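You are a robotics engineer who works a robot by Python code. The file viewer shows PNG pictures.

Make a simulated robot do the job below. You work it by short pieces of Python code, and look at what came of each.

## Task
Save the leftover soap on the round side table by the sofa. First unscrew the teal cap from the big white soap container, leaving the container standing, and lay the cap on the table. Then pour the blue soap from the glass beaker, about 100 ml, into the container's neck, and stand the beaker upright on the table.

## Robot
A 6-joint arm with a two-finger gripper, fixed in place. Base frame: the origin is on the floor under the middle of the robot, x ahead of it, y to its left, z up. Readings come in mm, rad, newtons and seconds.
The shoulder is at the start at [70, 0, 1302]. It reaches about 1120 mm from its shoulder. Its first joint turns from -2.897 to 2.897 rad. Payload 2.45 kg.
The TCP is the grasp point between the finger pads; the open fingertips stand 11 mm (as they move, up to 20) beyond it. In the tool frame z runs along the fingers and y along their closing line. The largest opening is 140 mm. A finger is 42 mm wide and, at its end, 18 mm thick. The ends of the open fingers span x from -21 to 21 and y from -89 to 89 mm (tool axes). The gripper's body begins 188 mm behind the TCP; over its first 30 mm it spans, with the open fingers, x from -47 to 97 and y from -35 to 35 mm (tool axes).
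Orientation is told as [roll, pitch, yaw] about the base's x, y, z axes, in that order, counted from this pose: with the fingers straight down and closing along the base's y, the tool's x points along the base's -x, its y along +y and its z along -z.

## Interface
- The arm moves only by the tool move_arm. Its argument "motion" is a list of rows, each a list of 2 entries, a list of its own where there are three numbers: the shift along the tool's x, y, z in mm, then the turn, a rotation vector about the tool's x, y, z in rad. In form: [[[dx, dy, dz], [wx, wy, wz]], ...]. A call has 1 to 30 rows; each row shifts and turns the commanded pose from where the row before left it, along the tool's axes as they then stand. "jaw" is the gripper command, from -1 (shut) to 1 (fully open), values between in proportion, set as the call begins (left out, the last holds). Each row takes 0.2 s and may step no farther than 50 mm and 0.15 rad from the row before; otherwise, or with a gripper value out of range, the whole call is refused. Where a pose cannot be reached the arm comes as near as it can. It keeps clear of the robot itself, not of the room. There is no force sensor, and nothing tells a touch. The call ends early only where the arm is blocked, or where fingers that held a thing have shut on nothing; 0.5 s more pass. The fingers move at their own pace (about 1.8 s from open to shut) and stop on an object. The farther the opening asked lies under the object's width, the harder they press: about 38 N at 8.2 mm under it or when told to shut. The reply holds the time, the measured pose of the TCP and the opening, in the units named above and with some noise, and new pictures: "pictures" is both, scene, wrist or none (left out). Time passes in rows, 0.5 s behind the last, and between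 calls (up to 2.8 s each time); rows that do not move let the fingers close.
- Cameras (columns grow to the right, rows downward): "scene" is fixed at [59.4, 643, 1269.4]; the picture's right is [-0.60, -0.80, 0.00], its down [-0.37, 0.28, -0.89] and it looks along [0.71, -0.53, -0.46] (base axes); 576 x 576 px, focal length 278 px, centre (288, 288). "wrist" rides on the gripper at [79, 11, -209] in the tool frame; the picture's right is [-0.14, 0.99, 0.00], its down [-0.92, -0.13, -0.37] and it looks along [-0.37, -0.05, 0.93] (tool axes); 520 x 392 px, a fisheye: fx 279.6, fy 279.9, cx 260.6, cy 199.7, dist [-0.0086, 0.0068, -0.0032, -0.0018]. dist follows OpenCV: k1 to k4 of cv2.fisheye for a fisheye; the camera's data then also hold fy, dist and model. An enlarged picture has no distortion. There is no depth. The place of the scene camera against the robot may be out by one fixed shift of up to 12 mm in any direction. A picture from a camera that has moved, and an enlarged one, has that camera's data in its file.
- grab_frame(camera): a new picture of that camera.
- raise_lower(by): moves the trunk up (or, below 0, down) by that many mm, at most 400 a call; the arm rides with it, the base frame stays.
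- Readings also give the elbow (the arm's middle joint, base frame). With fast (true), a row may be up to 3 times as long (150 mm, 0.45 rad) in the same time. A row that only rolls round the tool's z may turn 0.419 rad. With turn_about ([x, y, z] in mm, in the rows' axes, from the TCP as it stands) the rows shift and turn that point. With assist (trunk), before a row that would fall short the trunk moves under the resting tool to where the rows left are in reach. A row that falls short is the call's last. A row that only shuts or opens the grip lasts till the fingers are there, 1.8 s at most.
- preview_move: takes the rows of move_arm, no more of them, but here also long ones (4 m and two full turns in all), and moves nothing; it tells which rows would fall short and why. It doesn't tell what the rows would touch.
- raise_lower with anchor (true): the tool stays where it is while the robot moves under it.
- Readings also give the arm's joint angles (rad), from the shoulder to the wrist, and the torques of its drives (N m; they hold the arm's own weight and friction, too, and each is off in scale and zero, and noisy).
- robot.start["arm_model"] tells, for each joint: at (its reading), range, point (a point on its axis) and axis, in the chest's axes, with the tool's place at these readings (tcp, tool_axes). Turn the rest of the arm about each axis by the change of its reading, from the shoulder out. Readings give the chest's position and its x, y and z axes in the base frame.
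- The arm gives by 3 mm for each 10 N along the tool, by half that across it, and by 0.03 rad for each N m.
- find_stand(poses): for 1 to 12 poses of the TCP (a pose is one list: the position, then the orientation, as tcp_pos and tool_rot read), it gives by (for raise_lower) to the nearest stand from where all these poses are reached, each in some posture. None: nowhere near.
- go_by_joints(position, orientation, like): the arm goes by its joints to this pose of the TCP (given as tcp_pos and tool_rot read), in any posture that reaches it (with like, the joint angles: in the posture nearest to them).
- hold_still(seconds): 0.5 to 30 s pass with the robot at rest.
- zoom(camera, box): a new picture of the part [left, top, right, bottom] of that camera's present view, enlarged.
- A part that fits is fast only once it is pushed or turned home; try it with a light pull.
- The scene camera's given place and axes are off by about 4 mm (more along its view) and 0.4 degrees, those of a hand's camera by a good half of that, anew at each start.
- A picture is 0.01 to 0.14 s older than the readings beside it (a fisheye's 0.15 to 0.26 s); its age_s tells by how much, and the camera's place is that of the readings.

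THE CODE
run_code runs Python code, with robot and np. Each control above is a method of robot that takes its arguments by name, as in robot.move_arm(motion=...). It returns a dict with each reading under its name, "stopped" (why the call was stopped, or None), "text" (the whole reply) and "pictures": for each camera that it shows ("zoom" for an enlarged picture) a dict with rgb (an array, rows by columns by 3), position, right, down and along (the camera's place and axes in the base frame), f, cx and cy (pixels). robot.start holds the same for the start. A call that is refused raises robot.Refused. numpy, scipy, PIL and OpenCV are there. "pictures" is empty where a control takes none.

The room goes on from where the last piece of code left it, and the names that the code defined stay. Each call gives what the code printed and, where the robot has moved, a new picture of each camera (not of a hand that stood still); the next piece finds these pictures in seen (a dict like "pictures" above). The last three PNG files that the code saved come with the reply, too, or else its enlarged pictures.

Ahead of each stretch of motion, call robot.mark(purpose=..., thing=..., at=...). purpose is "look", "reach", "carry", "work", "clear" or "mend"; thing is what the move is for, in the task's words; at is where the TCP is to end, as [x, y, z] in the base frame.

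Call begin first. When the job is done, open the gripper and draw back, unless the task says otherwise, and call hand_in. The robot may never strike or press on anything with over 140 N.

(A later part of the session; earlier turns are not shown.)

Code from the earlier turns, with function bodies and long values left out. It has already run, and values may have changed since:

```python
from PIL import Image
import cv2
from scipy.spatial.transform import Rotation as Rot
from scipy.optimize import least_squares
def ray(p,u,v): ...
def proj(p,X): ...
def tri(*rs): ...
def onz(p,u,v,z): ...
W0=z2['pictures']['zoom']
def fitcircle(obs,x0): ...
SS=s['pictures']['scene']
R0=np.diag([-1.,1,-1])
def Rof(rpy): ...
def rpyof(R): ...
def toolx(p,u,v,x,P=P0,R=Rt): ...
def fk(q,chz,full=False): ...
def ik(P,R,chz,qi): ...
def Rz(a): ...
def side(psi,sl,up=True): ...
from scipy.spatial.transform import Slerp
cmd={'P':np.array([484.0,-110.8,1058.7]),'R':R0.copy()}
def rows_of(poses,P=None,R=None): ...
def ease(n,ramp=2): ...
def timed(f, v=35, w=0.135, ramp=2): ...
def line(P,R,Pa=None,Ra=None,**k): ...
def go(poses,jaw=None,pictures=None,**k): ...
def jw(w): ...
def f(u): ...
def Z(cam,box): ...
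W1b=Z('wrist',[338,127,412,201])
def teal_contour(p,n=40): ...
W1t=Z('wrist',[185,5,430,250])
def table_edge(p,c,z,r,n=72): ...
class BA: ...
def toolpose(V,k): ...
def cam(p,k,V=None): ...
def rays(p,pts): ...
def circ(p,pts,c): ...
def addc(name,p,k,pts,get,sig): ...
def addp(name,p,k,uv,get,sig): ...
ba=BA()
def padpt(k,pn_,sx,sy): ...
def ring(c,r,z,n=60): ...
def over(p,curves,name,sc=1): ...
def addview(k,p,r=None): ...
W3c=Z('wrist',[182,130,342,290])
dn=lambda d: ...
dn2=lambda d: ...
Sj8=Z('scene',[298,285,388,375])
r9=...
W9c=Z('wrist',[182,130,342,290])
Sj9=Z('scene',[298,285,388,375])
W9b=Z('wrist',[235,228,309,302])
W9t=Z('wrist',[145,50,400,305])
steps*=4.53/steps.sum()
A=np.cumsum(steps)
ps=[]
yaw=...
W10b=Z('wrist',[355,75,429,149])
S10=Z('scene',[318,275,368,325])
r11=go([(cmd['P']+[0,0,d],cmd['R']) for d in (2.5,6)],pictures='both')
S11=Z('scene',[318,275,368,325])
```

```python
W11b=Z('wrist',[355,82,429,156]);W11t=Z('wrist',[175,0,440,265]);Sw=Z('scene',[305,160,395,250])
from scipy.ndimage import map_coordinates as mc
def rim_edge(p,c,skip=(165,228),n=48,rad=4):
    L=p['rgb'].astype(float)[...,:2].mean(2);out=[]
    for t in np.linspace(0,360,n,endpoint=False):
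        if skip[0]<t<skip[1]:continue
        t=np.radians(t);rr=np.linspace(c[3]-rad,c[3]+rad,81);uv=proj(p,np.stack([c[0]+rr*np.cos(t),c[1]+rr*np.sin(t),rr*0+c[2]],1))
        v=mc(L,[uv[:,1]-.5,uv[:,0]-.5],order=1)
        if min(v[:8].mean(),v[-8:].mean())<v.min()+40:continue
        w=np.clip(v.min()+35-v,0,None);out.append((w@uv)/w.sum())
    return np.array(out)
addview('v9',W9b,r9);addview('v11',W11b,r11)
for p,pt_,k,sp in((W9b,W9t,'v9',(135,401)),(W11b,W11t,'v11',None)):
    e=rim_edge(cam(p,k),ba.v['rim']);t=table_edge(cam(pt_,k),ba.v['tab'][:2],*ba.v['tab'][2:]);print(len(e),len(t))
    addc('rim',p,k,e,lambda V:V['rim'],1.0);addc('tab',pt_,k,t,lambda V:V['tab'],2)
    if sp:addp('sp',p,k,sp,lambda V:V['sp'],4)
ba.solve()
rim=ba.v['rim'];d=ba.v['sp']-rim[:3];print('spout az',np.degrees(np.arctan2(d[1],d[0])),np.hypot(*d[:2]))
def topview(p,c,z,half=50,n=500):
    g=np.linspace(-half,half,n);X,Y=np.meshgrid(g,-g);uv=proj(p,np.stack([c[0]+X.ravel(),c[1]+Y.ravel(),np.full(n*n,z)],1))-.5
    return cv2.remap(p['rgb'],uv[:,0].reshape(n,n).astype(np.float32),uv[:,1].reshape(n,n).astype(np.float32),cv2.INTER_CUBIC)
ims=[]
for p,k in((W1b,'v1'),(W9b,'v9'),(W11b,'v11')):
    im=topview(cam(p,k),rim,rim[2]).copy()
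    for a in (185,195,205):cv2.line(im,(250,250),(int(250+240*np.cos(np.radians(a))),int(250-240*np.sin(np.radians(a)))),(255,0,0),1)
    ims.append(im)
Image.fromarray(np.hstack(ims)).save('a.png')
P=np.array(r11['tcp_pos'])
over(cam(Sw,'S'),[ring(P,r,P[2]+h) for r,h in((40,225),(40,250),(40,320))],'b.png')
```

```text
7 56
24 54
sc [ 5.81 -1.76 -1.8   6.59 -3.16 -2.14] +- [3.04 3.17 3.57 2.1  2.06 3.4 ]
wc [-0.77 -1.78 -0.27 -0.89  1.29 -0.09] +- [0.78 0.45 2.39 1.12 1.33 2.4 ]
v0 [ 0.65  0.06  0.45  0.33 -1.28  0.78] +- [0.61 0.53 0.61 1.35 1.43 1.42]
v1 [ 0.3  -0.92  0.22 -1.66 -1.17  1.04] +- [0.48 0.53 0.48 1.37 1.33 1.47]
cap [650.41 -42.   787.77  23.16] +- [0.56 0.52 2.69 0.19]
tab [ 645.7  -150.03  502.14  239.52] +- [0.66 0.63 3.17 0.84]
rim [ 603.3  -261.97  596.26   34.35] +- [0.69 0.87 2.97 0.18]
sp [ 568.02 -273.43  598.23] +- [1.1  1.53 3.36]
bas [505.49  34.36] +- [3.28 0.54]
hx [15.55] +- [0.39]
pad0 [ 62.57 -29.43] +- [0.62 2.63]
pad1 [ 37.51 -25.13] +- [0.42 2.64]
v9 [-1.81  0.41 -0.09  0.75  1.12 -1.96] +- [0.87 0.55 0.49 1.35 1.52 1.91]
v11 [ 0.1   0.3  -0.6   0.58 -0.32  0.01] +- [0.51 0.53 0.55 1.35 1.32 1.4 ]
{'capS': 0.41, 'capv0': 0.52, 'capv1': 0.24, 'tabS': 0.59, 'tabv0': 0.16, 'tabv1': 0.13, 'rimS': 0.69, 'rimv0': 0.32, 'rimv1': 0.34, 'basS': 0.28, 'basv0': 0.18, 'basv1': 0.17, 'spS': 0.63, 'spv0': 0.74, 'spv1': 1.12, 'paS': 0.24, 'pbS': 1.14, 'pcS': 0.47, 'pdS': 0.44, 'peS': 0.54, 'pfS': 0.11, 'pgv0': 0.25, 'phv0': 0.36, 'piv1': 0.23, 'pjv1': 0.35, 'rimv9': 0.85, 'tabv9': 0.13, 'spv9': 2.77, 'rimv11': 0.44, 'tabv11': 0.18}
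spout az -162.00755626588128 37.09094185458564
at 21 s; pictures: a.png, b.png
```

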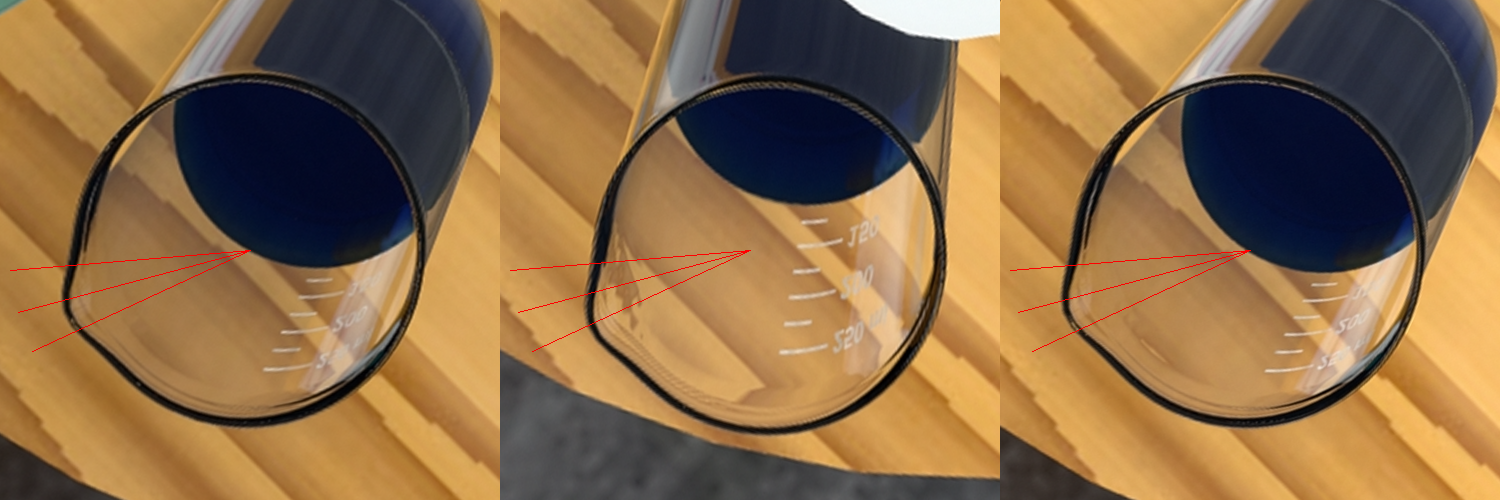

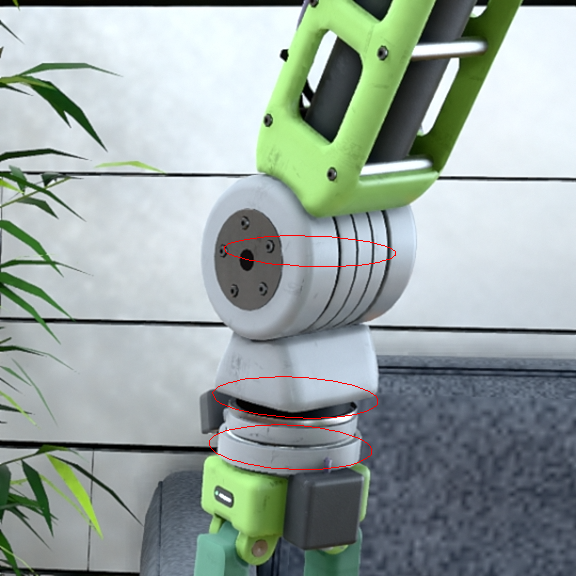

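```python
B=np.array([603.0,-261.8]);ZT=502.;ZR=596.3;N=np.array([648.8,-41.8,785.])
def segd(a,b,c,d):
    t=np.linspace(0,1,60)[:,None];X=a+t*(b-a);Y=c+np.linspace(0,1,200)[:,None]*(d-c)
    return np.linalg.norm(X[:,None]-Y[None],axis=2).min()
def jugd(X,az=-57):
    a=np.array([np.cos(np.radians(az)),np.sin(np.radians(az))]);b=np.array([-a[1],a[0]]);X=np.atleast_2d(X);d=X[:,:2]-N[:2]
    return np.linalg.norm(np.clip(np.stack([abs(d@a)-92,abs(d@b)-62,X[:,2]-750],1),0,None),axis=1).min()
for chz in (1220,1260,1301):
  for psi in (-55,-60,-65):
    for sl in (20,25,30):
        Rg=side(psi,sl);q,e=ik(np.array([*B,547]),Rg,chz,[0,1.9,0,.8,1,-1.2,-2.8]);P,R,pts=fk(q,chz,True)
        print(chz,psi,sl,q,round(e,1),'clear',round(jugd(P-np.linspace(0,320,33)[:,None]*Rg[:,2])))
for chz in (1260,1301,1360):
  for psip in (-60,-50,-40,-30,-15,0,15,30):
    out=[];q=[0,1.5,0,1.5,0.2,-1.2,-2.5]
    Rg=side(psip,28);sd=np.array([np.cos(np.radians(psip-99)),np.sin(np.radians(psip-99)),0]);axs=np.cross([0,0,1],sd)
    for th in (30,65,95,110):
        T=Rot.from_rotvec(axs*np.radians(th)).as_matrix()
        P=N+[0,0,25+(50 if th<40 else 0)]+T@(-36*sd+np.array([0,0,-49]))
        q,e=ik(P,T@Rg,chz,q);p_,_,pts=fk(q,chz,True)
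        vis=min(segd(pts[3],pts[5],SS['position'],N),segd(pts[5],p_,SS['position'],N))
        out.append(f"{th}:{np.round(q[[4,5,6]],2)} e{e:.0f} v{vis:.0f}")
    print(chz,psip,*out)
```

```text
1220 -55 20 [ 0.047  1.912  0.     1.388  0.868 -1.321 -3.002] 3.7 clear 100
1220 -55 25 [ 0.069  1.847  0.     1.459  0.837 -1.241 -3.002] 1.6 clear 99
1220 -55 30 [ 0.095  1.785  0.     1.521  0.801 -1.158 -3.002] 1.0 clear 99
1220 -60 20 [ 0.014  1.904  0.     1.361  0.978 -1.284 -3.002] 10.7 clear 87
1220 -60 25 [ 0.035  1.842  0.     1.429  0.949 -1.205 -3.002] 7.8 clear 86
1220 -60 30 [ 0.062  1.781  0.     1.49   0.914 -1.123 -3.002] 6.4 clear 85
1220 -65 20 [-0.011  1.896  0.     1.337  1.075 -1.254 -3.002] 19.4 clear 68
1220 -65 25 [ 0.011  1.836  0.     1.402  1.048 -1.176 -3.002] 15.8 clear 66
1220 -65 30 [ 0.038  1.778  0.     1.462  1.015 -1.095 -3.002] 13.6 clear 65
1260 -55 20 [ 0.056  2.008  0.     1.262  0.85  -1.298 -3.002] 12.6 clear 102
1260 -55 25 [ 0.076  1.945  0.     1.334  0.823 -1.223 -3.002] 9.0 clear 101
1260 -55 30 [ 0.101  1.883  0.     1.4    0.79  -1.143 -3.002] 7.1 clear 100
1260 -60 20 [ 0.023  1.999  0.     1.239  0.958 -1.264 -3.002] 19.6 clear 90
1260 -60 25 [ 0.043  1.938  0.     1.308  0.933 -1.189 -3.002] 15.3 clear 88
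1260 -60 30 [ 0.069  1.878  0.     1.372  0.901 -1.11  -3.002] 12.6 clear 87
1260 -65 20 [-0.002  1.988  0.     1.22   1.054 -1.236 -3.002] 28.3 clear 71
1260 -65 25 [ 0.019  1.93   0.     1.286  1.031 -1.161 -3.002] 23.3 clear 69
1260 -65 30 [ 0.044  1.873  0.     1.347  1.001 -1.083 -3.002] 19.8 clear 68
1301 -55 20 [ 0.071  2.059  0.     1.187  0.825 -1.249 -3.002] 26.8 clear 104
1301 -55 25 [ 0.087  2.044  0.     1.201  0.802 -1.196 -3.002] 18.6 clear 104
1301 -55 30 [ 0.111  1.983  0.     1.268  0.773 -1.12  -3.002] 15.2 clear 103
1301 -60 20 [ 0.037  2.059  0.     1.156  0.932 -1.222 -3.002] 32.2 clear 92
1301 -60 25 [ 0.054  2.036  0.     1.18   0.91  -1.165 -3.002] 25.0 clear 91
1301 -60 30 [ 0.079  1.977  0.     1.245  0.882 -1.09  -3.002] 20.9 clear 90
1301 -65 20 [ 0.012  2.059  0.     1.127  1.029 -1.2   -3.002] 39.8 clear 74
1301 -65 25 [ 0.03   2.026  0.     1.162  1.008 -1.139 -3.002] 33.0 clear 73
1301 -65 30 [ 0.054  1.971  0.     1.224  0.982 -1.064 -3.002] 28.1 clear 71
1260 -60 30:[ 1.27 -1.21 -2.63] e0 v40 65:[ 1.14 -1.53 -1.97] e0 v1 95:[ 1.18 -1.77 -1.51] e0 v7 110:[ 1.23 -1.87 -1.3 ] e0 v7
1260 -50 30:[ 1.03 -1.27 -2.51] e0 v10 65:[ 0.92 -1.61 -1.88] e0 v20 95:[ 0.98 -1.86 -1.41] e0 v13 110:[ 1.05 -1.94 -1.19] e0 v9
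1260 -40 30:[ 0.78 -1.37 -2.44] e0 v26 65:[ 0.67 -1.73 -1.84] e0 v8 95:[ 0.74 -1.97 -1.37] e0 v2 110:[ 0.86 -2.01 -1.13] e11 v2
1260 -30 30:[ 0.53 -1.49 -2.43] e0 v31 65:[ 0.38 -1.86 -1.89] e0 v0 95:[ 0.52 -2.01 -1.39] e22 v4 110:[ 0.7  -2.01 -1.12] e41 v2
1260 -15 30:[ 0.09 -1.63 -2.55] e0 v33 65:[-0.15 -1.94 -2.09] e0 v7 95:[-0.28 -2.01 -1.68] e44 v30 110:[-0.28 -2.01 -1.43] e76 v40
1260 0 30:[-0.39 -1.6  -2.75] e0 v32 65:[-0.68 -1.81 -2.28] e0 v9 95:[-0.76 -2.01 -1.82] e8 v31 110:[-0.82 -2.01 -1.58] e38 v47
1260 15 30:[-0.83 -1.43 -2.83] e0 v29 65:[-1.1  -1.62 -2.27] e0 v10 95:[-1.14 -1.86 -1.79] e0 v33 110:[-1.09 -1.98 -1.55] e0 v44
1260 30 30:[-1.23 -1.28 -2.75] e0 v25 65:[-1.45 -1.51 -2.12] e0 v9 95:[-1.45 -1.76 -1.63] e0 v36 110:[-1.39 -1.88 -1.39] e0 v48
1301 -60 30:[ 1.26 -1.22 -2.62] e0 v40 65:[ 1.14 -1.52 -1.98] e0 v1 95:[ 1.17 -1.76 -1.53] e0 v10 110:[ 1.22 -1.86 -1.33] e0 v12
1301 -50 30:[ 1.03 -1.28 -2.5 ] e0 v10 65:[ 0.92 -1.61 -1.89] e0 v20 95:[ 0.97 -1.84 -1.43] e0 v13 110:[ 1.04 -1.93 -1.22] e0 v9
1301 -40 30:[ 0.78 -1.37 -2.43] e0 v26 65:[ 0.67 -1.72 -1.85] e0 v8 95:[ 0.73 -1.95 -1.39] e0 v2 110:[ 0.83 -2.01 -1.15] e5 v2
1301 -30 30:[ 0.53 -1.5  -2.42] e0 v31 65:[ 0.38 -1.84 -1.89] e0 v0 95:[ 0.49 -2.01 -1.41] e16 v5 110:[ 0.66 -2.01 -1.14] e35 v3
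1301 -15 30:[ 0.09 -1.64 -2.55] e0 v33 65:[-0.15 -1.92 -2.09] e0 v7 95:[-0.26 -2.01 -1.66] e38 v25 110:[-0.23 -2.01 -1.41] e69 v30
1301 0 30:[-0.39 -1.61 -2.75] e0 v32 65:[-0.68 -1.8  -2.27] e0 v9 95:[-0.74 -2.01 -1.8 ] e3 v29 110:[-0.79 -2.01 -1.55] e33 v44
1301 15 30:[-0.83 -1.44 -2.84] e0 v29 65:[-1.1  -1.61 -2.26] e0 v10 95:[-1.13 -1.85 -1.77] e0 v33 110:[-1.08 -1.97 -1.51] e0 v44
1301 30 30:[-1.22 -1.28 -2.76] e0 v25 65:[-1.45 -1.51 -2.11] e0 v9 95:[-1.44 -1.76 -1.6 ] e0 v36 110:[-1.38 -1.87 -1.36] e0 v48
1360 -60 30:[ 1.26 -1.22 -2.62] e0 v40 65:[ 1.14 -1.5  -2.01] e0 v4 95:[ 1.16 -1.74 -1.59] e0 v20 110:[ 1.2  -1.83 -1.41] e0 v24
1360 -50 30:[ 1.03 -1.27 -2.5 ] e0 v10 65:[ 0.92 -1.58 -1.91] e0 v20 95:[ 0.96 -1.81 -1.48] e0 v13 110:[ 1.01 -1.89 -1.28] e0 v9
1360 -40 30:[ 0.78 -1.37 -2.43] e0 v26 65:[ 0.67 -1.69 -1.87] e0 v8 95:[ 0.72 -1.91 -1.43] e0 v2 110:[ 0.79 -1.98 -1.21] e0 v5
1360 -30 30:[ 0.53 -1.49 -2.43] e0 v31 65:[ 0.38 -1.81 -1.91] e0 v0 95:[ 0.43 -2.01 -1.45] e2 v10 110:[ 0.58 -2.01 -1.2 ] e20 v4
1360 -15 30:[ 0.09 -1.63 -2.55] e0 v33 65:[-0.15 -1.88 -2.08] e0 v7 95:[-0.2  -2.01 -1.63] e23 v19 110:[-0.12 -2.01 -1.36] e50 v14
1360 0 30:[-0.39 -1.6  -2.75] e0 v32 65:[-0.67 -1.77 -2.24] e0 v9 95:[-0.71 -1.97 -1.75] e0 v29 110:[-0.71 -2.01 -1.49] e20 v39
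1360 15 30:[-0.83 -1.44 -2.84] e0 v29 65:[-1.1  -1.6  -2.22] e0 v10 95:[-1.12 -1.82 -1.71] e0 v33 110:[-1.05 -1.94 -1.45] e0 v44
1360 30 30:[-1.22 -1.28 -2.76] e0 v25 65:[-1.45 -1.5  -2.07] e0 v9 95:[-1.43 -1.75 -1.54] e0 v36 110:[-1.35 -1.86 -1.28] e0 v48
at 21 s; pictures: none, as the robot has not moved
```

```python
from scipy.interpolate import BSpline
def bsp(pts,k=2):
    pts=np.array(pts,float);n=len(pts);k=min(k,n-1)
    return BSpline(np.r_[np.zeros(k),np.linspace(0,1,n-k+1),np.ones(k)],pts,k)
CP=np.array([494,-240,520.5]);YC=2.28
Pa=cmd['P'].copy();ya=yaw
sp_=bsp([Pa,Pa+[0,0,25],Pa+[0,0,50],[560,-160,835],[494,-240,720],[494,-240,580],CP+[0,0,9]])
def f(u):
    w=np.clip((u-.2)/.55,0,1);w=w*w*(3-2*w);return sp_(u),Rz(ya+(YC-ya)*w)@R0
carry=timed(f,v=38,w=.12,ramp=3)+[(CP+[0,0,4],Rz(YC)@R0),(CP,Rz(YC)@R0)];print(len(carry))
q=np.array(r11['joint angles'])
for P,R in carry:
    q,e=ik(P,R,1301.5,q);print(P,q,round(e,1),round(jugd(P-[0,0,19])))
qc=q.copy()
PSI,SL=-60,28;Rg=side(PSI,SL);G=np.array([*B,547.]);Pg=G+6*Rg[:,2];Ppre=Pg-85*Rg[:,2]
qp,e=ik(Ppre,Rg,1301.5,[0,1.9,0,1.3,-2.2,1.1,0]);qg,e2=ik(Pg,Rg,1301.5,qp);print(Ppre,qp,e,qg,e2)
def wristpath(qa,qb,sp,wf=lambda u:u):
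    us=np.linspace(0,1,41);Rs=[];q=qa.copy();qs=[]
    for u in us:
        q[4:]=qa[4:]+wf(u)*(qb[4:]-qa[4:])
        def res(x):
            qq=q.copy();qq[[0,1,3]]=x;return fk(qq,1301.5)[0]-sp(u)
        q[[0,1,3]]=least_squares(res,q[[0,1,3]]).x;Rs.append(fk(q,1301.5)[1]);qs.append(q.copy())
    sl=Slerp(us,Rot.from_matrix(Rs));return lambda u:(sp(u),sl(np.clip(u,0,1)).as_matrix())
f2=wristpath(qc,qp,bsp([CP,CP+[0,0,55],[505,-215,615],Ppre-22*Rg[:,2],Ppre]),lambda u:np.clip((u-.17)/.83,0,1))
tr=timed(f2,v=25,w=.11,ramp=1);print(len(tr));q=qc
for P,R in tr:
    q,e=ik(P,R,1301.5,q);tips=P+np.array([[x,y,z] for x in(-21,21) for y in(-72,-52,52,72) for z in (15,-20)])@R.T
    print(P,R[:,2],q,round(e,1),'jug',round(jugd(P-np.linspace(0,320,33)[:,None]*R[:,2])),round(jugd(P+R@[85,11,-209])),'beaker',round(np.linalg.norm(tips[:,:2]-B,axis=1).min()),'low',round(tips[:,2].min()))
pv=robot.preview_move(motion=rows_of(carry[2::4]+[carry[-1]]+tr+[(Pg,Rg)]));print(pv['text'])
```

```text
19
[649.   -41.5  801.29] [ 0.072  1.096  0.     1.629  0.     0.417 -2.923] 0.0 32
[649.    -41.5   819.868] [ 0.072  1.057  0.     1.649  0.     0.436 -2.923] 0.0 51
[639.952 -53.547 837.52 ] [ 0.094  1.011  0.     1.694  0.     0.436 -2.904] 0.0 69
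[617.692 -83.186 839.213] [ 0.152  0.985  0.     1.76   0.     0.396 -2.875] 0.0 70
[ 595.394 -112.832  837.193] [ 0.212  0.971  0.     1.815  0.     0.356 -2.861] 0.0 71
[ 573.481 -141.523  828.713] [ 0.275  0.975  0.     1.854  0.     0.313 -2.843] 0.0 82
[ 552.932 -167.844  812.594] [ 0.335  1.     0.     1.876  0.     0.266 -2.822] 0.0 97
[ 534.62  -190.696  789.828] [ 0.39   1.044  0.     1.878  0.     0.219 -2.804] 0.0 117
[ 518.896 -209.823  762.17 ] [ 0.438  1.103  0.     1.864  0.     0.175 -2.792] 0.0 138
[ 506.293 -225.099  730.792] [ 0.477  1.173  0.     1.832  0.     0.137 -2.785] 0.0 157
[ 497.819 -235.371  696.178] [ 0.504  1.252  0.     1.782  0.     0.107 -2.786] 0.0 170
[ 494.155 -239.812  659.542] [ 0.516  1.338  0.     1.717  0.     0.087 -2.796] 0.0 176
[ 494.    -240.     622.388] [ 0.516  1.426  0.     1.638  0.     0.078 -2.797] 0.0 176
[ 494.    -240.     585.232] [ 0.516  1.514  0.     1.549  0.     0.078 -2.797] 0.0 176
[ 494.    -240.     557.364] [ 0.516  1.582  0.     1.476  0.     0.083 -2.797] 0.0 176
[ 494.    -240.     538.786] [ 0.516  1.628  0.     1.424  0.     0.09  -2.797] 0.0 176
[ 494.  -240.   529.5] [ 0.516  1.652  0.     1.396  0.     0.094 -2.797] 0.0 176
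[ 494.  -240.   524.5] [ 0.516  1.664  0.     1.381  0.     0.097 -2.797] 0.0 176
[ 494.  -240.   520.5] [ 0.516  1.674  0.     1.369  0.     0.099 -2.797] 0.0 176
[ 568.124 -201.392  584.088] [-0.12   1.924  0.     1.366 -2.041  1.145  0.15 ] 6.154642374094159e-13 [ 0.056  2.038  0.     1.099 -2.149  1.08  -0.004] 3.927660164612505e-12
18
[ 494.077 -239.826  532.988] [-0.003  0.002 -1.   ] [ 0.516  1.643  0.     1.403  0.     0.099 -2.797] 0.0 jug 175 191 beaker 67 low 518
[ 494.829 -238.117  557.886] [-0.008  0.004 -1.   ] [ 0.512  1.582  0.     1.469  0.     0.099 -2.797] 0.0 jug 173 189 beaker 68 low 543
[ 496.654 -233.968  579.903] [-0.059  0.001 -0.998] [ 0.485  1.537  0.     1.483 -0.154  0.176 -2.575] 0.0 jug 162 184 beaker 67 low 561
[ 499.171 -228.248  594.018] [-0.142 -0.053 -0.989] [ 0.42   1.52   0.     1.458 -0.377  0.292 -2.252] 0.0 jug 140 167 beaker 67 low 568
[ 502.408 -222.58   601.747] [-0.201 -0.14  -0.97 ] [ 0.345  1.522  0.     1.434 -0.56   0.385 -1.988] 0.0 jug 118 144 beaker 69 low 570
[ 506.78  -217.57   605.945] [-0.232 -0.241 -0.942] [ 0.269  1.534  0.     1.414 -0.716  0.464 -1.764] 0.0 jug 97 120 beaker 69 low 567
[ 511.949 -212.942  607.884] [-0.239 -0.344 -0.908] [ 0.197  1.555  0.     1.397 -0.853  0.535 -1.565] 0.0 jug 78 99 beaker 68 low 563
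[ 517.769 -208.544  608.168] [-0.222 -0.444 -0.868] [ 0.128  1.582  0.     1.381 -0.98   0.6   -1.382] 0.0 jug 62 82 beaker 66 low 559
[ 524.187 -204.278  607.116] [-0.185 -0.537 -0.823] [ 0.064  1.614  0.     1.368 -1.1    0.661 -1.209] 0.0 jug 47 72 beaker 65 low 554
[ 531.194 -200.077  604.904] [-0.13  -0.617 -0.776] [ 0.006  1.651  0.     1.356 -1.215  0.72  -1.043] 0.0 jug 34 63 beaker 64 low 551
[ 538.231 -196.43   602.087] [-0.063 -0.684 -0.726] [-0.045  1.69   0.     1.345 -1.327  0.778 -0.882] 0.0 jug 24 56 beaker 65 low 547
[ 544.607 -193.989  599.279] [ 0.014 -0.736 -0.676] [-0.088  1.73   0.     1.34  -1.438  0.835 -0.721] 0.0 jug 19 50 beaker 67 low 546
[ 550.367 -192.737  596.461] [ 0.097 -0.773 -0.627] [-0.12   1.771  0.     1.338 -1.549  0.893 -0.56 ] 0.0 jug 21 46 beaker 69 low 545
[ 555.509 -192.685  593.632] [ 0.182 -0.793 -0.582] [-0.141  1.81   0.     1.341 -1.662  0.95  -0.397] 0.0 jug 35 47 beaker 71 low 546
[ 559.995 -193.833  590.812] [ 0.265 -0.798 -0.542] [-0.149  1.846  0.     1.347 -1.775  1.008 -0.235] 0.0 jug 49 55 beaker 73 low 548
[ 563.779 -196.122  588.044] [ 0.342 -0.79  -0.508] [-0.146  1.88   0.     1.354 -1.884  1.064 -0.076] 0.0 jug 63 69 beaker 73 low 552
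[ 566.847 -199.42   585.375] [ 0.411 -0.775 -0.481] [-0.131  1.91   0.     1.362 -1.99   1.119  0.077] 0.0 jug 76 87 beaker 71 low 556
[ 568.124 -201.392  584.088] [ 0.441 -0.765 -0.469] [-0.12   1.924  0.     1.366 -2.041  1.145  0.15 ] 0.0 jug 83 96 beaker 70 low 559
every row is in reach
at 21 s; pictures: scene, wrist
```

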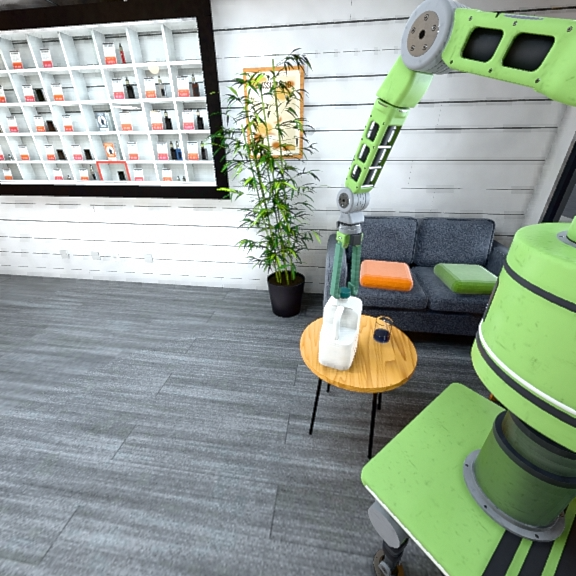

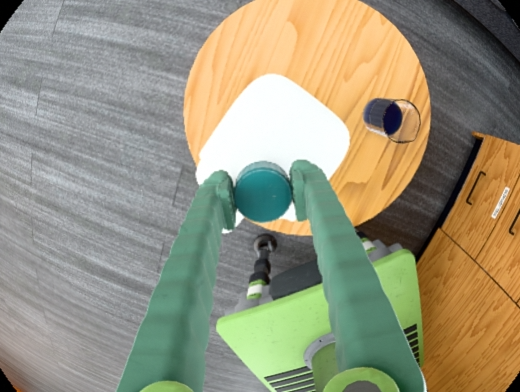

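```python
def check(tr,q,show=True):
    m=[]
    for P,R in tr:
        q,e=ik(P,R,1301.5,q);tips=P+np.array([[x,y,z] for x in(-21,21) for y in(-72,-52,52,72) for z in (15,-20)])@R.T
        m.append([jugd(P-np.linspace(0,320,33)[:,None]*R[:,2]),jugd(P+R@[85,11,-209]),jugd(tips),np.linalg.norm(tips[:,:2]-B,axis=1).min(),tips[:,2].min()])
        if show:print(np.round(P),np.round(R[:,2],2),np.round(q,2),round(e,1),np.round(m[-1]))
    return np.min(m,0)
def wf(u):
    t=np.clip((u-.12)/.88,0,1);a=1-(1-t)**2.6;return np.array([a,t,a])
f2=wristpath(qc,qp,bsp([CP,CP+[0,0,55],[505,-228,610],Ppre-15*Rg[:,2]+[-8,-6,0],Ppre]),wf)
tr=timed(f2,v=18,w=.11,ramp=1);print(len(tr));print(check(tr,qc))
pv=robot.preview_move(motion=rows_of(carry[2::4]+[carry[-1]]+tr+[(Pg,Rg)]));print(pv['text'])
```

```text
17
[ 494. -240.  529.] [-0.  0. -1.] [ 0.52  1.65  0.    1.39  0.    0.1  -2.8 ] 0.0 [175. 191. 102.  67. 514.]
[ 494. -240.  546.] [-0.01  0.   -1.  ] [ 0.51  1.61  0.    1.44  0.    0.1  -2.8 ] 0.0 [175. 190. 101.  67. 531.]
[ 495. -239.  560.] [-0.03 -0.   -1.  ] [ 0.5   1.58  0.    1.46 -0.14  0.12 -2.6 ] 0.0 [170. 190. 100.  63. 543.]
[ 496. -238.  571.] [-0.07 -0.04 -1.  ] [ 0.46  1.56  0.    1.46 -0.4   0.18 -2.22] 0.0 [158. 185. 100.  58. 550.]
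[ 497. -237.  580.] [-0.11 -0.11 -0.99] [ 0.41  1.55  0.    1.47 -0.65  0.24 -1.86] 0.0 [143. 174.  96.  54. 554.]
[ 498. -235.  588.] [-0.14 -0.19 -0.97] [ 0.35  1.54  0.    1.48 -0.88  0.3  -1.53] 0.0 [129. 161.  93.  50. 556.]
[ 500. -234.  594.] [-0.15 -0.28 -0.95] [ 0.29  1.54  0.    1.49 -1.08  0.36 -1.23] 0.0 [116. 147.  91.  46. 557.]
[ 502. -231.  598.] [-0.14 -0.37 -0.92] [ 0.23  1.55  0.    1.51 -1.27  0.43 -0.96] 0.0 [106. 137.  88.  43. 559.]
[ 506. -228.  602.] [-0.1  -0.46 -0.88] [ 0.17  1.56  0.    1.53 -1.45  0.49 -0.71] 0.0 [ 97. 131.  83.  41. 561.]
[ 511. -225.  604.] [-0.04 -0.53 -0.84] [ 0.12  1.58  0.    1.56 -1.6   0.57 -0.48] 0.0 [ 90. 127.  77.  40. 563.]
[ 518. -220.  604.] [ 0.03 -0.59 -0.8 ] [ 0.07  1.61  0.    1.57 -1.74  0.64 -0.29] 0.0 [ 85. 123.  69.  42. 565.]
[ 526. -214.  602.] [ 0.11 -0.64 -0.76] [ 0.02  1.64  0.    1.58 -1.85  0.73 -0.12] 0.0 [ 80. 118.  58.  46. 566.]
[ 537. -207.  598.] [ 0.19 -0.67 -0.71] [-0.02  1.69  0.    1.56 -1.94  0.81  0.  ] 0.0 [ 75. 111.  46.  51. 565.]
[ 547. -203.  593.] [ 0.28 -0.7  -0.66] [-0.06  1.75  0.    1.53 -2.    0.91  0.09] 0.0 [ 75. 105.  36.  58. 563.]
[ 556. -200.  589.] [ 0.35 -0.73 -0.59] [-0.09  1.81  0.    1.48 -2.03  1.    0.13] 0.0 [ 79. 100.  27.  64. 562.]
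[ 565. -200.  586.] [ 0.41 -0.75 -0.51] [-0.11  1.88  0.    1.41 -2.04  1.1   0.15] 0.0 [ 82.  96.  21.  69. 559.]
[ 568. -201.  584.] [ 0.44 -0.76 -0.47] [-0.12  1.92  0.    1.37 -2.04  1.15  0.15] 0.0 [ 83.  96.  19.  70. 559.]
[ 74.888  96.271  19.24   39.809 513.863]
every row is in reach
at 21 s; pictures: scene, wrist
```

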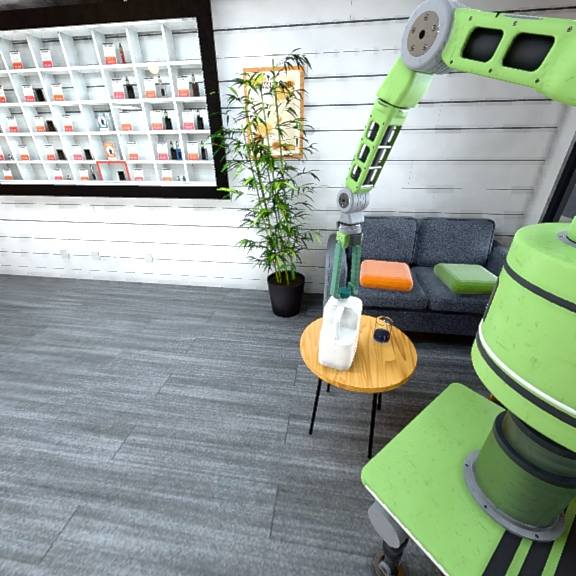

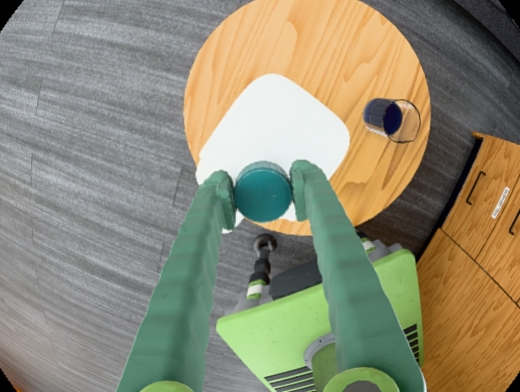

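```python
robot.mark(purpose='carry',thing='teal cap',at=CP.tolist())
r12=go(carry,pictures='both')
S12=Z('scene',[370,318,430,378]);S12n=Z('scene',[318,275,368,325]);W12=Z('wrist',[130,20,390,280])
```

```text
t: 24.7
tcp_pos: [492.7, -239.9, 520.7]
tool_rot: [-0.001, -0.002, 2.281]
grip_width: 47.5
joint angles: [0.517, 1.674, 0.0, 1.372, 0.017, 0.098, -2.813]
joint torques: [0.14, -27.48, -1.6, -4.08, 0.0, -0.07, 0.01]
elbow: [425.3, -203.5, 1218.3]
joints allow a turn about the tool's z of: [5.934, -0.349]
trunk travel left (down, up): [-112.0, 118.0]
chest position: [40.7, 0.1, 1302.2]
chest axes: [[1.0, 0.0, 0.0], [0.0, 1.0, 0.0], [0.0, 0.0, 1.0]]
err [-1.3  0.1  0.2] [0.002 0.001 0.001] stopped None
at 25 s; pictures: scene, wrist, 066_zoom.png, 067_zoom.png, 068_zoom.png
```

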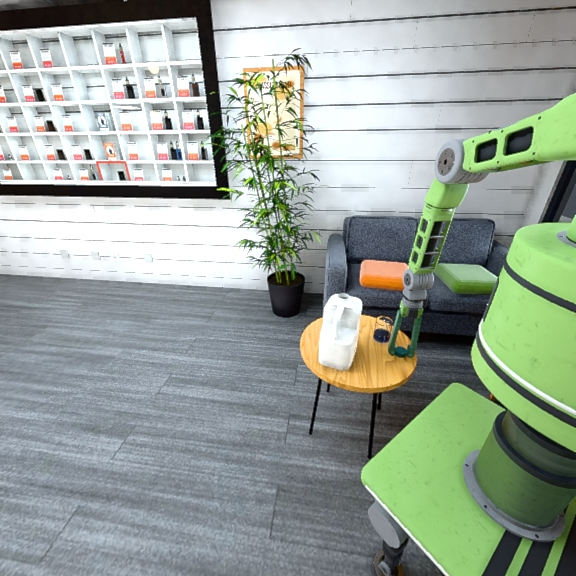

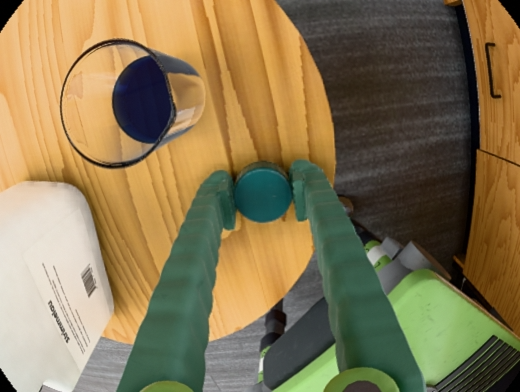

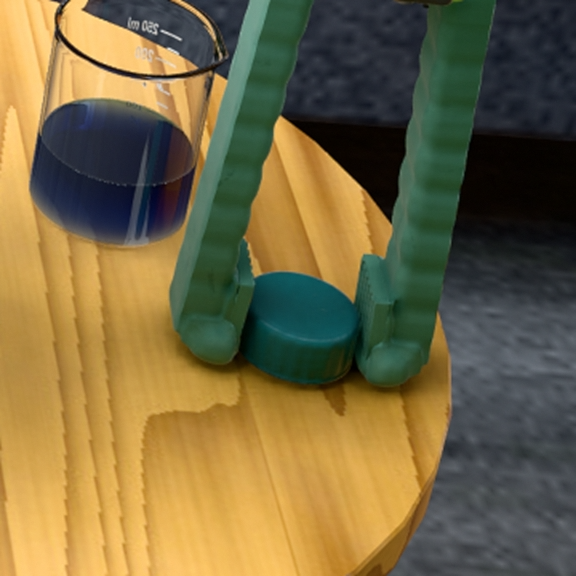

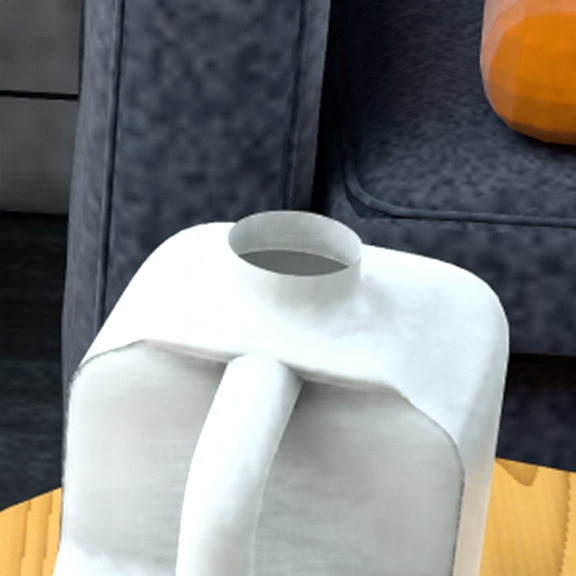

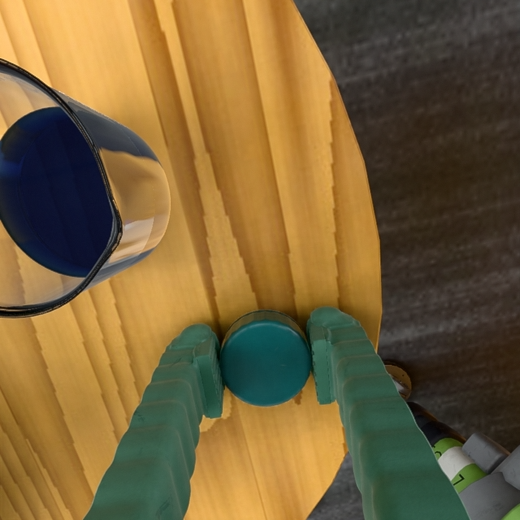

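```python
W12b=Z('wrist',[50,20,220,190]);addview('v12',W12b,r12)
ba.f=[x for x in ba.f if not x[0].endswith('v9')]
e=rim_edge(cam(W12b,'v12'),ba.v['rim'],skip=(168,235));t=table_edge(cam(W12,'v12'),ba.v['tab'][:2],*ba.v['tab'][2:],n=144);print(len(e),len(t))
addc('rim',W12b,'v12',e,lambda V:V['rim'],.7);addc('tab',W12,'v12',t,lambda V:V['tab'],1.5)
ba.solve();rim=ba.v['rim']
# wood grain parallax
for (p,k) in((W11t,'v11'),(W0,'v0'),(W1t,'v1')):
  o=[]
  for z in range(494,511,2):
    a=topview(cam(W12,'v12'),[535,-300],z,28,112).astype(np.float32).mean(2);b=topview(cam(p,k),[535,-300],z,28,112).astype(np.float32).mean(2)
    hp=lambda a:cv2.GaussianBlur(a,(0,0),2)-cv2.GaussianBlur(a,(0,0),10)
    o.append((z,round(float(np.corrcoef(hp(a).ravel(),hp(b).ravel())[0,1]),2)))
  print(k,o)
im=topview(cam(W12b,'v12'),rim,rim[2]).copy()
for a in (190,200,210):cv2.line(im,(250,250),(int(250+240*np.cos(np.radians(a))),int(250-240*np.sin(np.radians(a)))),(255,0,0),1)
Image.fromarray(im).save('a.png')
over(cam(W12b,'v12'),[ring(rim,rim[3],rim[2]),ring(rim,33.5,504)],'b.png')
over(cam(S12n,'S'),[ring(N,20,772)],'c.png')
```

```text
36 8
sc [ 4.71 -0.82 -0.51  7.35 -2.36 -2.06] +- [2.89 2.53 3.56 2.09 2.03 3.29]
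wc [-1.13 -1.84 -0.04 -1.23  1.41 -1.27] +- [0.68 0.43 2.38 1.12 1.29 2.14]
v0 [ 0.13 -0.    0.47  0.05 -0.14  0.22] +- [0.51 0.52 0.59 1.33 1.35 1.36]
v1 [ 0.02 -0.63  0.02 -1.07 -0.88  0.49] +- [0.46 0.5  0.49 1.3  1.3  1.39]
cap [649.84 -41.82 787.31  23.16] +- [0.53 0.53 2.49 0.18]
tab [ 645.02 -149.94  500.9   239.82] +- [0.58 0.62 2.71 0.51]
rim [ 602.72 -262.02  595.25   34.32] +- [0.57 0.56 2.51 0.14]
sp [ 566.25 -272.35  597.73] +- [1.02 1.33 3.12]
bas [504.25  34.37] +- [2.77 0.53]
hx [15.71] +- [0.39]
pad0 [ 62.5  -29.49] +- [0.58 2.55]
pad1 [ 37.49 -25.07] +- [0.39 2.52]
v9 [-0. -0. -0. -0.  0. -0.] +- [0.6 0.6 0.6 1.5 1.5 1.5]
v11 [-0.1   0.5  -0.9   1.03 -0.05 -0.28] +- [0.5  0.54 0.59 1.38 1.3  1.39]
v12 [-0.08  0.1   0.27 -0.13 -0.2   0.  ] +- [0.49 0.5  0.57 1.47 1.47 1.48]
{'capS': 0.4, 'capv0': 0.52, 'capv1': 0.23, 'tabS': 0.57, 'tabv0': 0.17, 'tabv1': 0.13, 'rimS': 0.67, 'rimv0': 0.34, 'rimv1': 0.37, 'basS': 0.28, 'basv0': 0.18, 'basv1': 0.18, 'spS': 0.58, 'spv0': 0.12, 'spv1': 0.57, 'paS': 0.17, 'pbS': 1.13, 'pcS': 0.45, 'pdS': 0.56, 'peS': 0.56, 'pfS': 0.14, 'pgv0': 0.16, 'phv0': 0.29, 'piv1': 0.14, 'pjv1': 0.54, 'rimv11': 0.43, 'tabv11': 0.19, 'rimv12': 0.58, 'tabv12': 0.25}
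v11 [(494, 0.05), (496, 0.2), (498, 0.35), (500, 0.41), (502, 0.34), (504, 0.16), (506, -0.03), (508, -0.19), (510, -0.29)]
v0 [(494, 0.95), (496, 0.96), (498, 0.96), (500, 0.95), (502, 0.93), (504, 0.89), (506, 0.85), (508, 0.8), (510, 0.75)]
v1 [(494, 0.05), (496, 0.21), (498, 0.37), (500, 0.41), (502, 0.31), (504, 0.12), (506, -0.07), (508, -0.21), (510, -0.27)]
at 25 s; pictures: a.png, b.png, c.png
```

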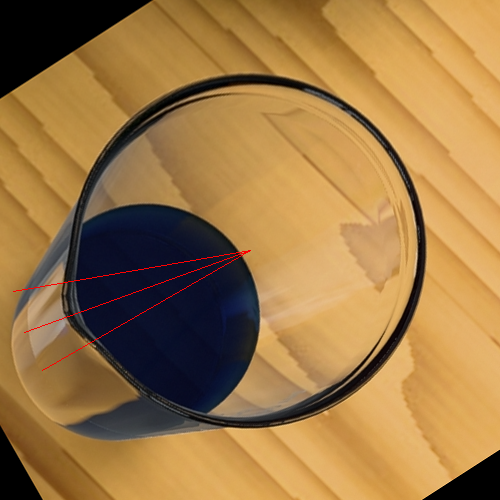

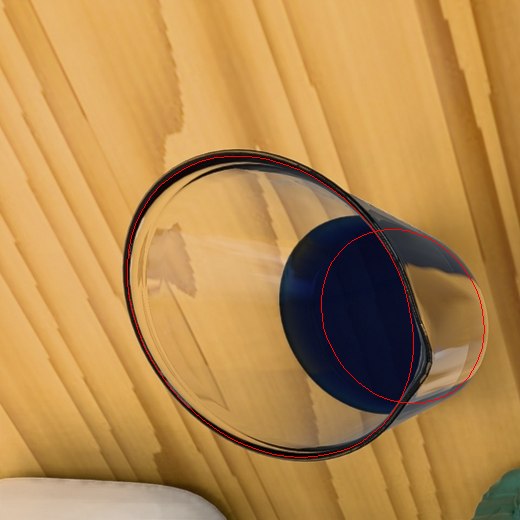

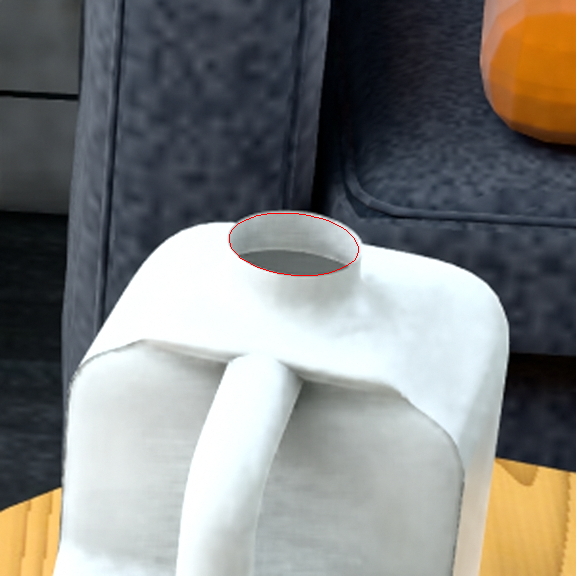

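```python
CP=np.array([494,-240,518.3])
r13=go([(CP,cmd['R'])])
robot.mark(purpose='clear',thing='teal cap',at=[494,-240,560])
r14=go([(CP,cmd['R'])],jaw=jw(98),pictures='wrist')
B=np.array([602.7,-262.0]);ZT=500.;ZR=595.;N=np.array([649.,-42.1,772.3])
PSI,SL=-60,28;Rg=side(PSI,SL);G=np.array([*B,548.]);Pg=G+6*Rg[:,2];Ppre=Pg-80*Rg[:,2]
qc,_=ik(CP,cmd['R'],1301.5,qc);qp,e=ik(Ppre,Rg,1301.5,qp)
def check(tr,q,show=True):
    m=[]
    for P,R in tr:
        q,e=ik(P,R,1301.5,q);tips=P+np.array([[x,y*(z+190)/205,z] for x in(-21,21) for y in(-68,-48,48,68) for z in (15,-20,-50)])@R.T
        bd=np.hypot(np.clip(np.linalg.norm(tips[:,:2]-B,axis=1)-39,0,None),np.clip(tips[:,2]-ZR,0,None)).min()
        m.append([jugd(P-np.linspace(0,320,33)[:,None]*R[:,2]),jugd(P+R@[85,11,-209]),jugd(tips),bd,tips[:,2].min()])
        if show:print(np.round(P),np.round(R[:,2],2),np.round(q,2),round(e,1),np.round(m[-1]))
    return np.min(m,0)
f2=wristpath(qc,qp,bsp([CP,CP+[0,0,50],[488,-212,600],Ppre-25*Rg[:,2]+[-18,-12,-3],Ppre]),wf)
tr=timed(f2,v=18,w=.11,ramp=1);print(len(tr));print(check(tr,qc))
pv=robot.preview_move(motion=rows_of(tr+[(Pg,Rg)]));print(pv['text'])
```

```text
t: 25.1
tcp_pos: [492.8, -240.0, 520.6]
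tool_rot: [0.0, -0.002, 2.281]
grip_width: 47.5
joint angles: [0.515, 1.674, 0.0, 1.37, 0.005, 0.099, -2.803]
joint torques: [0.47, -24.48, -1.72, -4.82, -0.01, -0.21, -0.02]
elbow: [425.3, -203.5, 1218.3]
joints allow a turn about the tool's z of: [5.934, -0.349]
trunk travel left (down, up): [-112.0, 118.0]
chest position: [40.3, 0.3, 1302.3]
chest axes: [[1.0, 0.0, 0.0003], [0.0, 1.0, -0.0002], [-0.0003, 0.0002, 1.0]]
err [-1.2  0.   2.3] [0.002 0.001 0.001] stopped None
t: 26.5
tcp_pos: [493.3, -239.9, 517.9]
tool_rot: [0.0, -0.001, 2.281]
grip_width: 98.3
joint angles: [0.515, 1.681, 0.0, 1.365, 0.0, 0.096, -2.796]
joint torques: [0.39, -27.2, -1.64, -4.31, -0.03, -0.07, 0.06]
elbow: [426.5, -202.3, 1216.2]
joints allow a turn about the tool's z of: [5.934, -0.349]
trunk travel left (down, up): [-112.0, 118.0]
chest position: [40.7, 0.1, 1302.1]
chest axes: [[1.0, 0.0, 0.0], [0.0, 1.0, 0.0], [0.0, 0.0, 1.0]]
err [-0.7  0.1 -0.4] [0.001 0.001 0.001] stopped None
16
[ 494. -240.  527.] [-0.  0. -1.] [ 0.52  1.66  0.    1.39  0.    0.1  -2.8 ] 0.0 [175. 191. 106.  28. 512.]
[ 494. -239.  545.] [-0.01  0.   -1.  ] [ 0.51  1.61  0.    1.44  0.    0.1  -2.8 ] 0.0 [175. 190. 105.  29. 530.]
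[ 493. -237.  558.] [-0.04 -0.01 -1.  ] [ 0.49  1.59  0.    1.45 -0.22  0.14 -2.48] 0.0 [166. 187. 106.  26. 540.]
[ 493. -234.  568.] [-0.1  -0.06 -0.99] [ 0.44  1.57  0.    1.45 -0.51  0.21 -2.07] 0.0 [151. 178. 108.  23. 545.]
[ 492. -231.  576.] [-0.14 -0.14 -0.98] [ 0.38  1.56  0.    1.46 -0.77  0.27 -1.7 ] 0.0 [135. 163. 108.  22. 547.]
[ 491. -227.  583.] [-0.16 -0.24 -0.96] [ 0.31  1.56  0.    1.48 -1.    0.34 -1.37] 0.0 [120. 147. 108.  22. 548.]
[ 491. -223.  588.] [-0.16 -0.34 -0.93] [ 0.24  1.56  0.    1.51 -1.21  0.4  -1.06] 0.0 [108. 134. 108.  23. 549.]
[ 492. -218.  592.] [-0.12 -0.43 -0.89] [ 0.17  1.57  0.    1.54 -1.4   0.47 -0.79] 0.0 [ 99. 127. 104.  23. 551.]
[ 495. -214.  595.] [-0.07 -0.52 -0.85] [ 0.11  1.59  0.    1.56 -1.57  0.55 -0.54] 0.0 [ 92. 123.  99.  22. 554.]
[ 501. -210.  596.] [ 0.01 -0.58 -0.81] [ 0.06  1.62  0.    1.59 -1.72  0.63 -0.32] 0.0 [ 88. 121.  93.  21. 557.]
[ 510. -206.  596.] [ 0.09 -0.63 -0.77] [ 0.01  1.65  0.    1.6  -1.85  0.71 -0.15] 0.0 [ 86. 118.  82.  21. 559.]
[ 522. -203.  594.] [ 0.18 -0.67 -0.72] [-0.03  1.69  0.    1.59 -1.94  0.81 -0.01] 0.0 [ 83. 115.  68.  21. 560.]
[ 536. -202.  592.] [ 0.27 -0.7  -0.66] [-0.06  1.75  0.    1.56 -2.    0.9   0.08] 0.0 [ 83. 110.  55.  20. 560.]
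[ 549. -202.  588.] [ 0.34 -0.73 -0.59] [-0.08  1.81  0.    1.5  -2.04  1.    0.13] 0.0 [ 85. 104.  42.  21. 559.]
[ 563. -204.  585.] [ 0.41 -0.75 -0.51] [-0.1   1.89  0.    1.41 -2.05  1.1   0.14] 0.0 [ 84.  98.  31.  24. 558.]
[ 570. -205.  583.] [ 0.44 -0.76 -0.47] [-0.11  1.93  0.    1.36 -2.05  1.14  0.14] 0.0 [ 83.  97.  27.  25. 557.]
[ 82.899  96.773  26.958  20.327 512.106]
every row is in reach
at 27 s; pictures: scene, wrist
```

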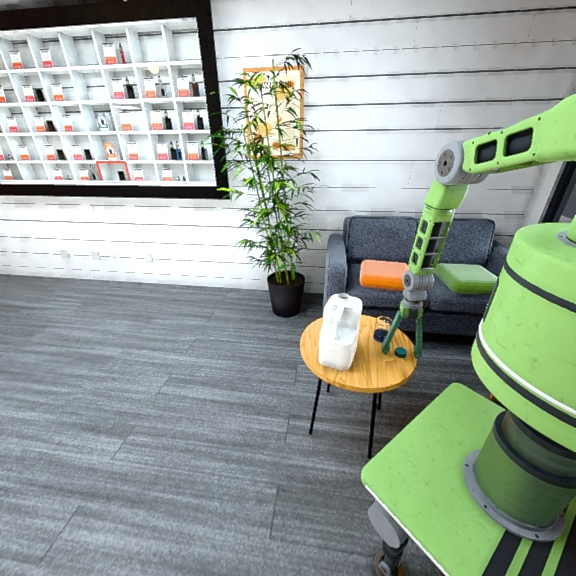

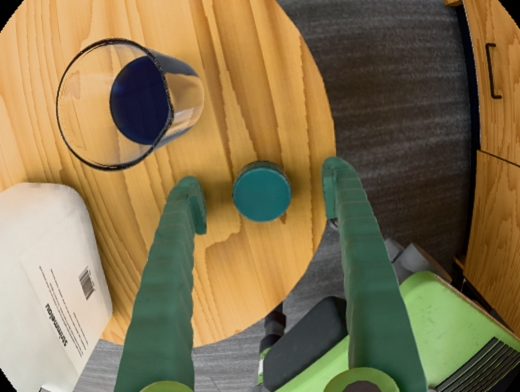

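```python
def fingers(w=68):
    pts=[]
    for z in np.r_[np.arange(-180,10,4.),13,17]:
        yo=32+(w/2+19-32)*(min(z,9)+178)/187-(0 if z<14 else 4);hx=21 if z>-3 else 19
        for x in np.linspace(-hx,hx,11):
            for y in (yo,yo-9):
                pts+= [[x,y,z],[x,-y,z]]
    return np.array(pts)
FP=fingers()
def topd(X,az=-57):
    a=np.array([np.cos(np.radians(az)),np.sin(np.radians(az))]);b=np.array([-a[1],a[0]]);d=X[:,:2]-N[:2];r=np.linalg.norm(d,axis=1)
    dn_=np.hypot(np.clip(r-21.5,0,None),np.clip(X[:,2]-N[2],0,None))
    top=np.interp(r,[21,30,45,100],[762,756,752,752])-np.interp(abs(d@b),[40,52,62],[0,6,22])
    ds=np.linalg.norm(np.clip(np.stack([abs(d@a)-92,abs(d@b)-62,X[:,2]-top],1),0,None),axis=1)
    return min(dn_.min(),ds.min())
sd=np.array([np.cos(np.radians(200)),np.sin(np.radians(200)),0]);axs=np.cross([0,0,1],sd);LIP=np.array([*B,595.5])+38*sd
for psi,sl,zg in ((-60,28,548),(-60,30,541),(-60,20,541),(-60,28,560),(-64,28,545),(-55,28,545)):
    R=side(psi,sl);P=np.array([*B,zg])+6*R[:,2];X=P+FP@R.T-LIP;o=[]
    for th in (55,62,70,80,90,100,110):
        Y=X@Rot.from_rotvec(axs*np.radians(th)).as_matrix().T
        o.append(next(h for h in range(5,70) if topd(Y+N-7*sd+[0,0,h])>=5))
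    print(psi,sl,zg,o,ik(P,R,1301.5,qp))
```

```text
-60 28 548 [32, 28, 24, 20, 16, 6, 10] (array([ 0.056,  2.035,  0.   ,  1.105, -2.15 ,  1.081, -0.001]), np.float64(2.524571325049588e-13))
-60 30 541 [31, 27, 22, 6, 5, 5, 9] (array([ 0.068,  2.029,  0.   ,  1.108, -2.16 ,  1.044, -0.005]), np.float64(1.4143566455875828e-13))
-60 20 541 [32, 20, 12, 6, 5, 5, 5] (array([ 0.037,  2.059,  0.   ,  1.09 , -2.14 ,  1.163,  0.009]), np.float64(27.257756281166596))
-60 28 560 [33, 28, 24, 21, 18, 18, 18] (array([ 0.056,  2.   ,  0.   ,  1.16 , -2.159,  1.092,  0.018]), np.float64(6.329152036335286e-12))
-64 28 545 [31, 27, 22, 6, 5, 5, 5] (array([ 0.032,  2.052,  0.   ,  1.036, -2.03 ,  1.057, -0.055]), np.float64(3.555437014299823e-13))
-55 28 545 [33, 29, 25, 22, 17, 14, 18] (array([ 0.094,  2.04 ,  0.   ,  1.148, -2.294,  1.113,  0.04 ]), np.float64(3.1747225830898465e-12))
at 27 s; pictures: none, as the robot has not moved
```

```python
PSI,SL=-61.5,30;Rg=side(PSI,SL);G=np.array([*B,542.]);Pg=G+6*Rg[:,2];Ppre=Pg-80*Rg[:,2]
qp,e=ik(Ppre,Rg,1301.5,qp)
f2=wristpath(qc,qp,bsp([CP,CP+[0,0,50],[488,-212,600],Ppre-25*Rg[:,2]+[-18,-12,-3],Ppre]),wf)
tr=timed(f2,v=16,w=.10,ramp=1);print(len(tr));m=check(tr,qc,False);print(m)
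pv=robot.preview_move(motion=rows_of(tr+[(Pg,Rg)]));print(pv['text'])
if m[0]>70 and m[2]>18 and m[3]>15 and 'every row' in pv['text']:
    robot.mark(purpose='reach',thing='glass beaker',at=Pg.tolist())
    r15=go(tr,pictures='both');W15=Z('wrist',[160,70,360,270]);S15=Z('scene',[320,270,420,370])
```

```text
18
[ 76.665  91.943  26.434  18.392 510.734]
every row is in reach
t: 30.6
tcp_pos: [570.7, -205.6, 577.6]
tool_rot: [-0.003, 1.047, 2.063]
grip_width: 98.3
joint angles: [-0.101, 1.911, 0.0, 1.356, -2.03, 1.098, 0.133]
joint torques: [0.63, -22.51, -1.64, -2.2, 0.0, 1.32, 0.1]
elbow: [448.4, 37.0, 1129.0]
joints allow a turn about the tool's z of: [2.793, -3.142]
trunk travel left (down, up): [-112.0, 118.0]
chest position: [40.6, 0.1, 1302.2]
chest axes: [[1.0, 0.0, 0.0001], [0.0, 1.0, 0.0], [-0.0001, 0.0, 1.0]]
err [-1.421  0.08  -1.4  ] [ 0.001 -0.001 -0.003] stopped None
at 31 s; pictures: scene, wrist, 077_zoom.png, 078_zoom.png
```

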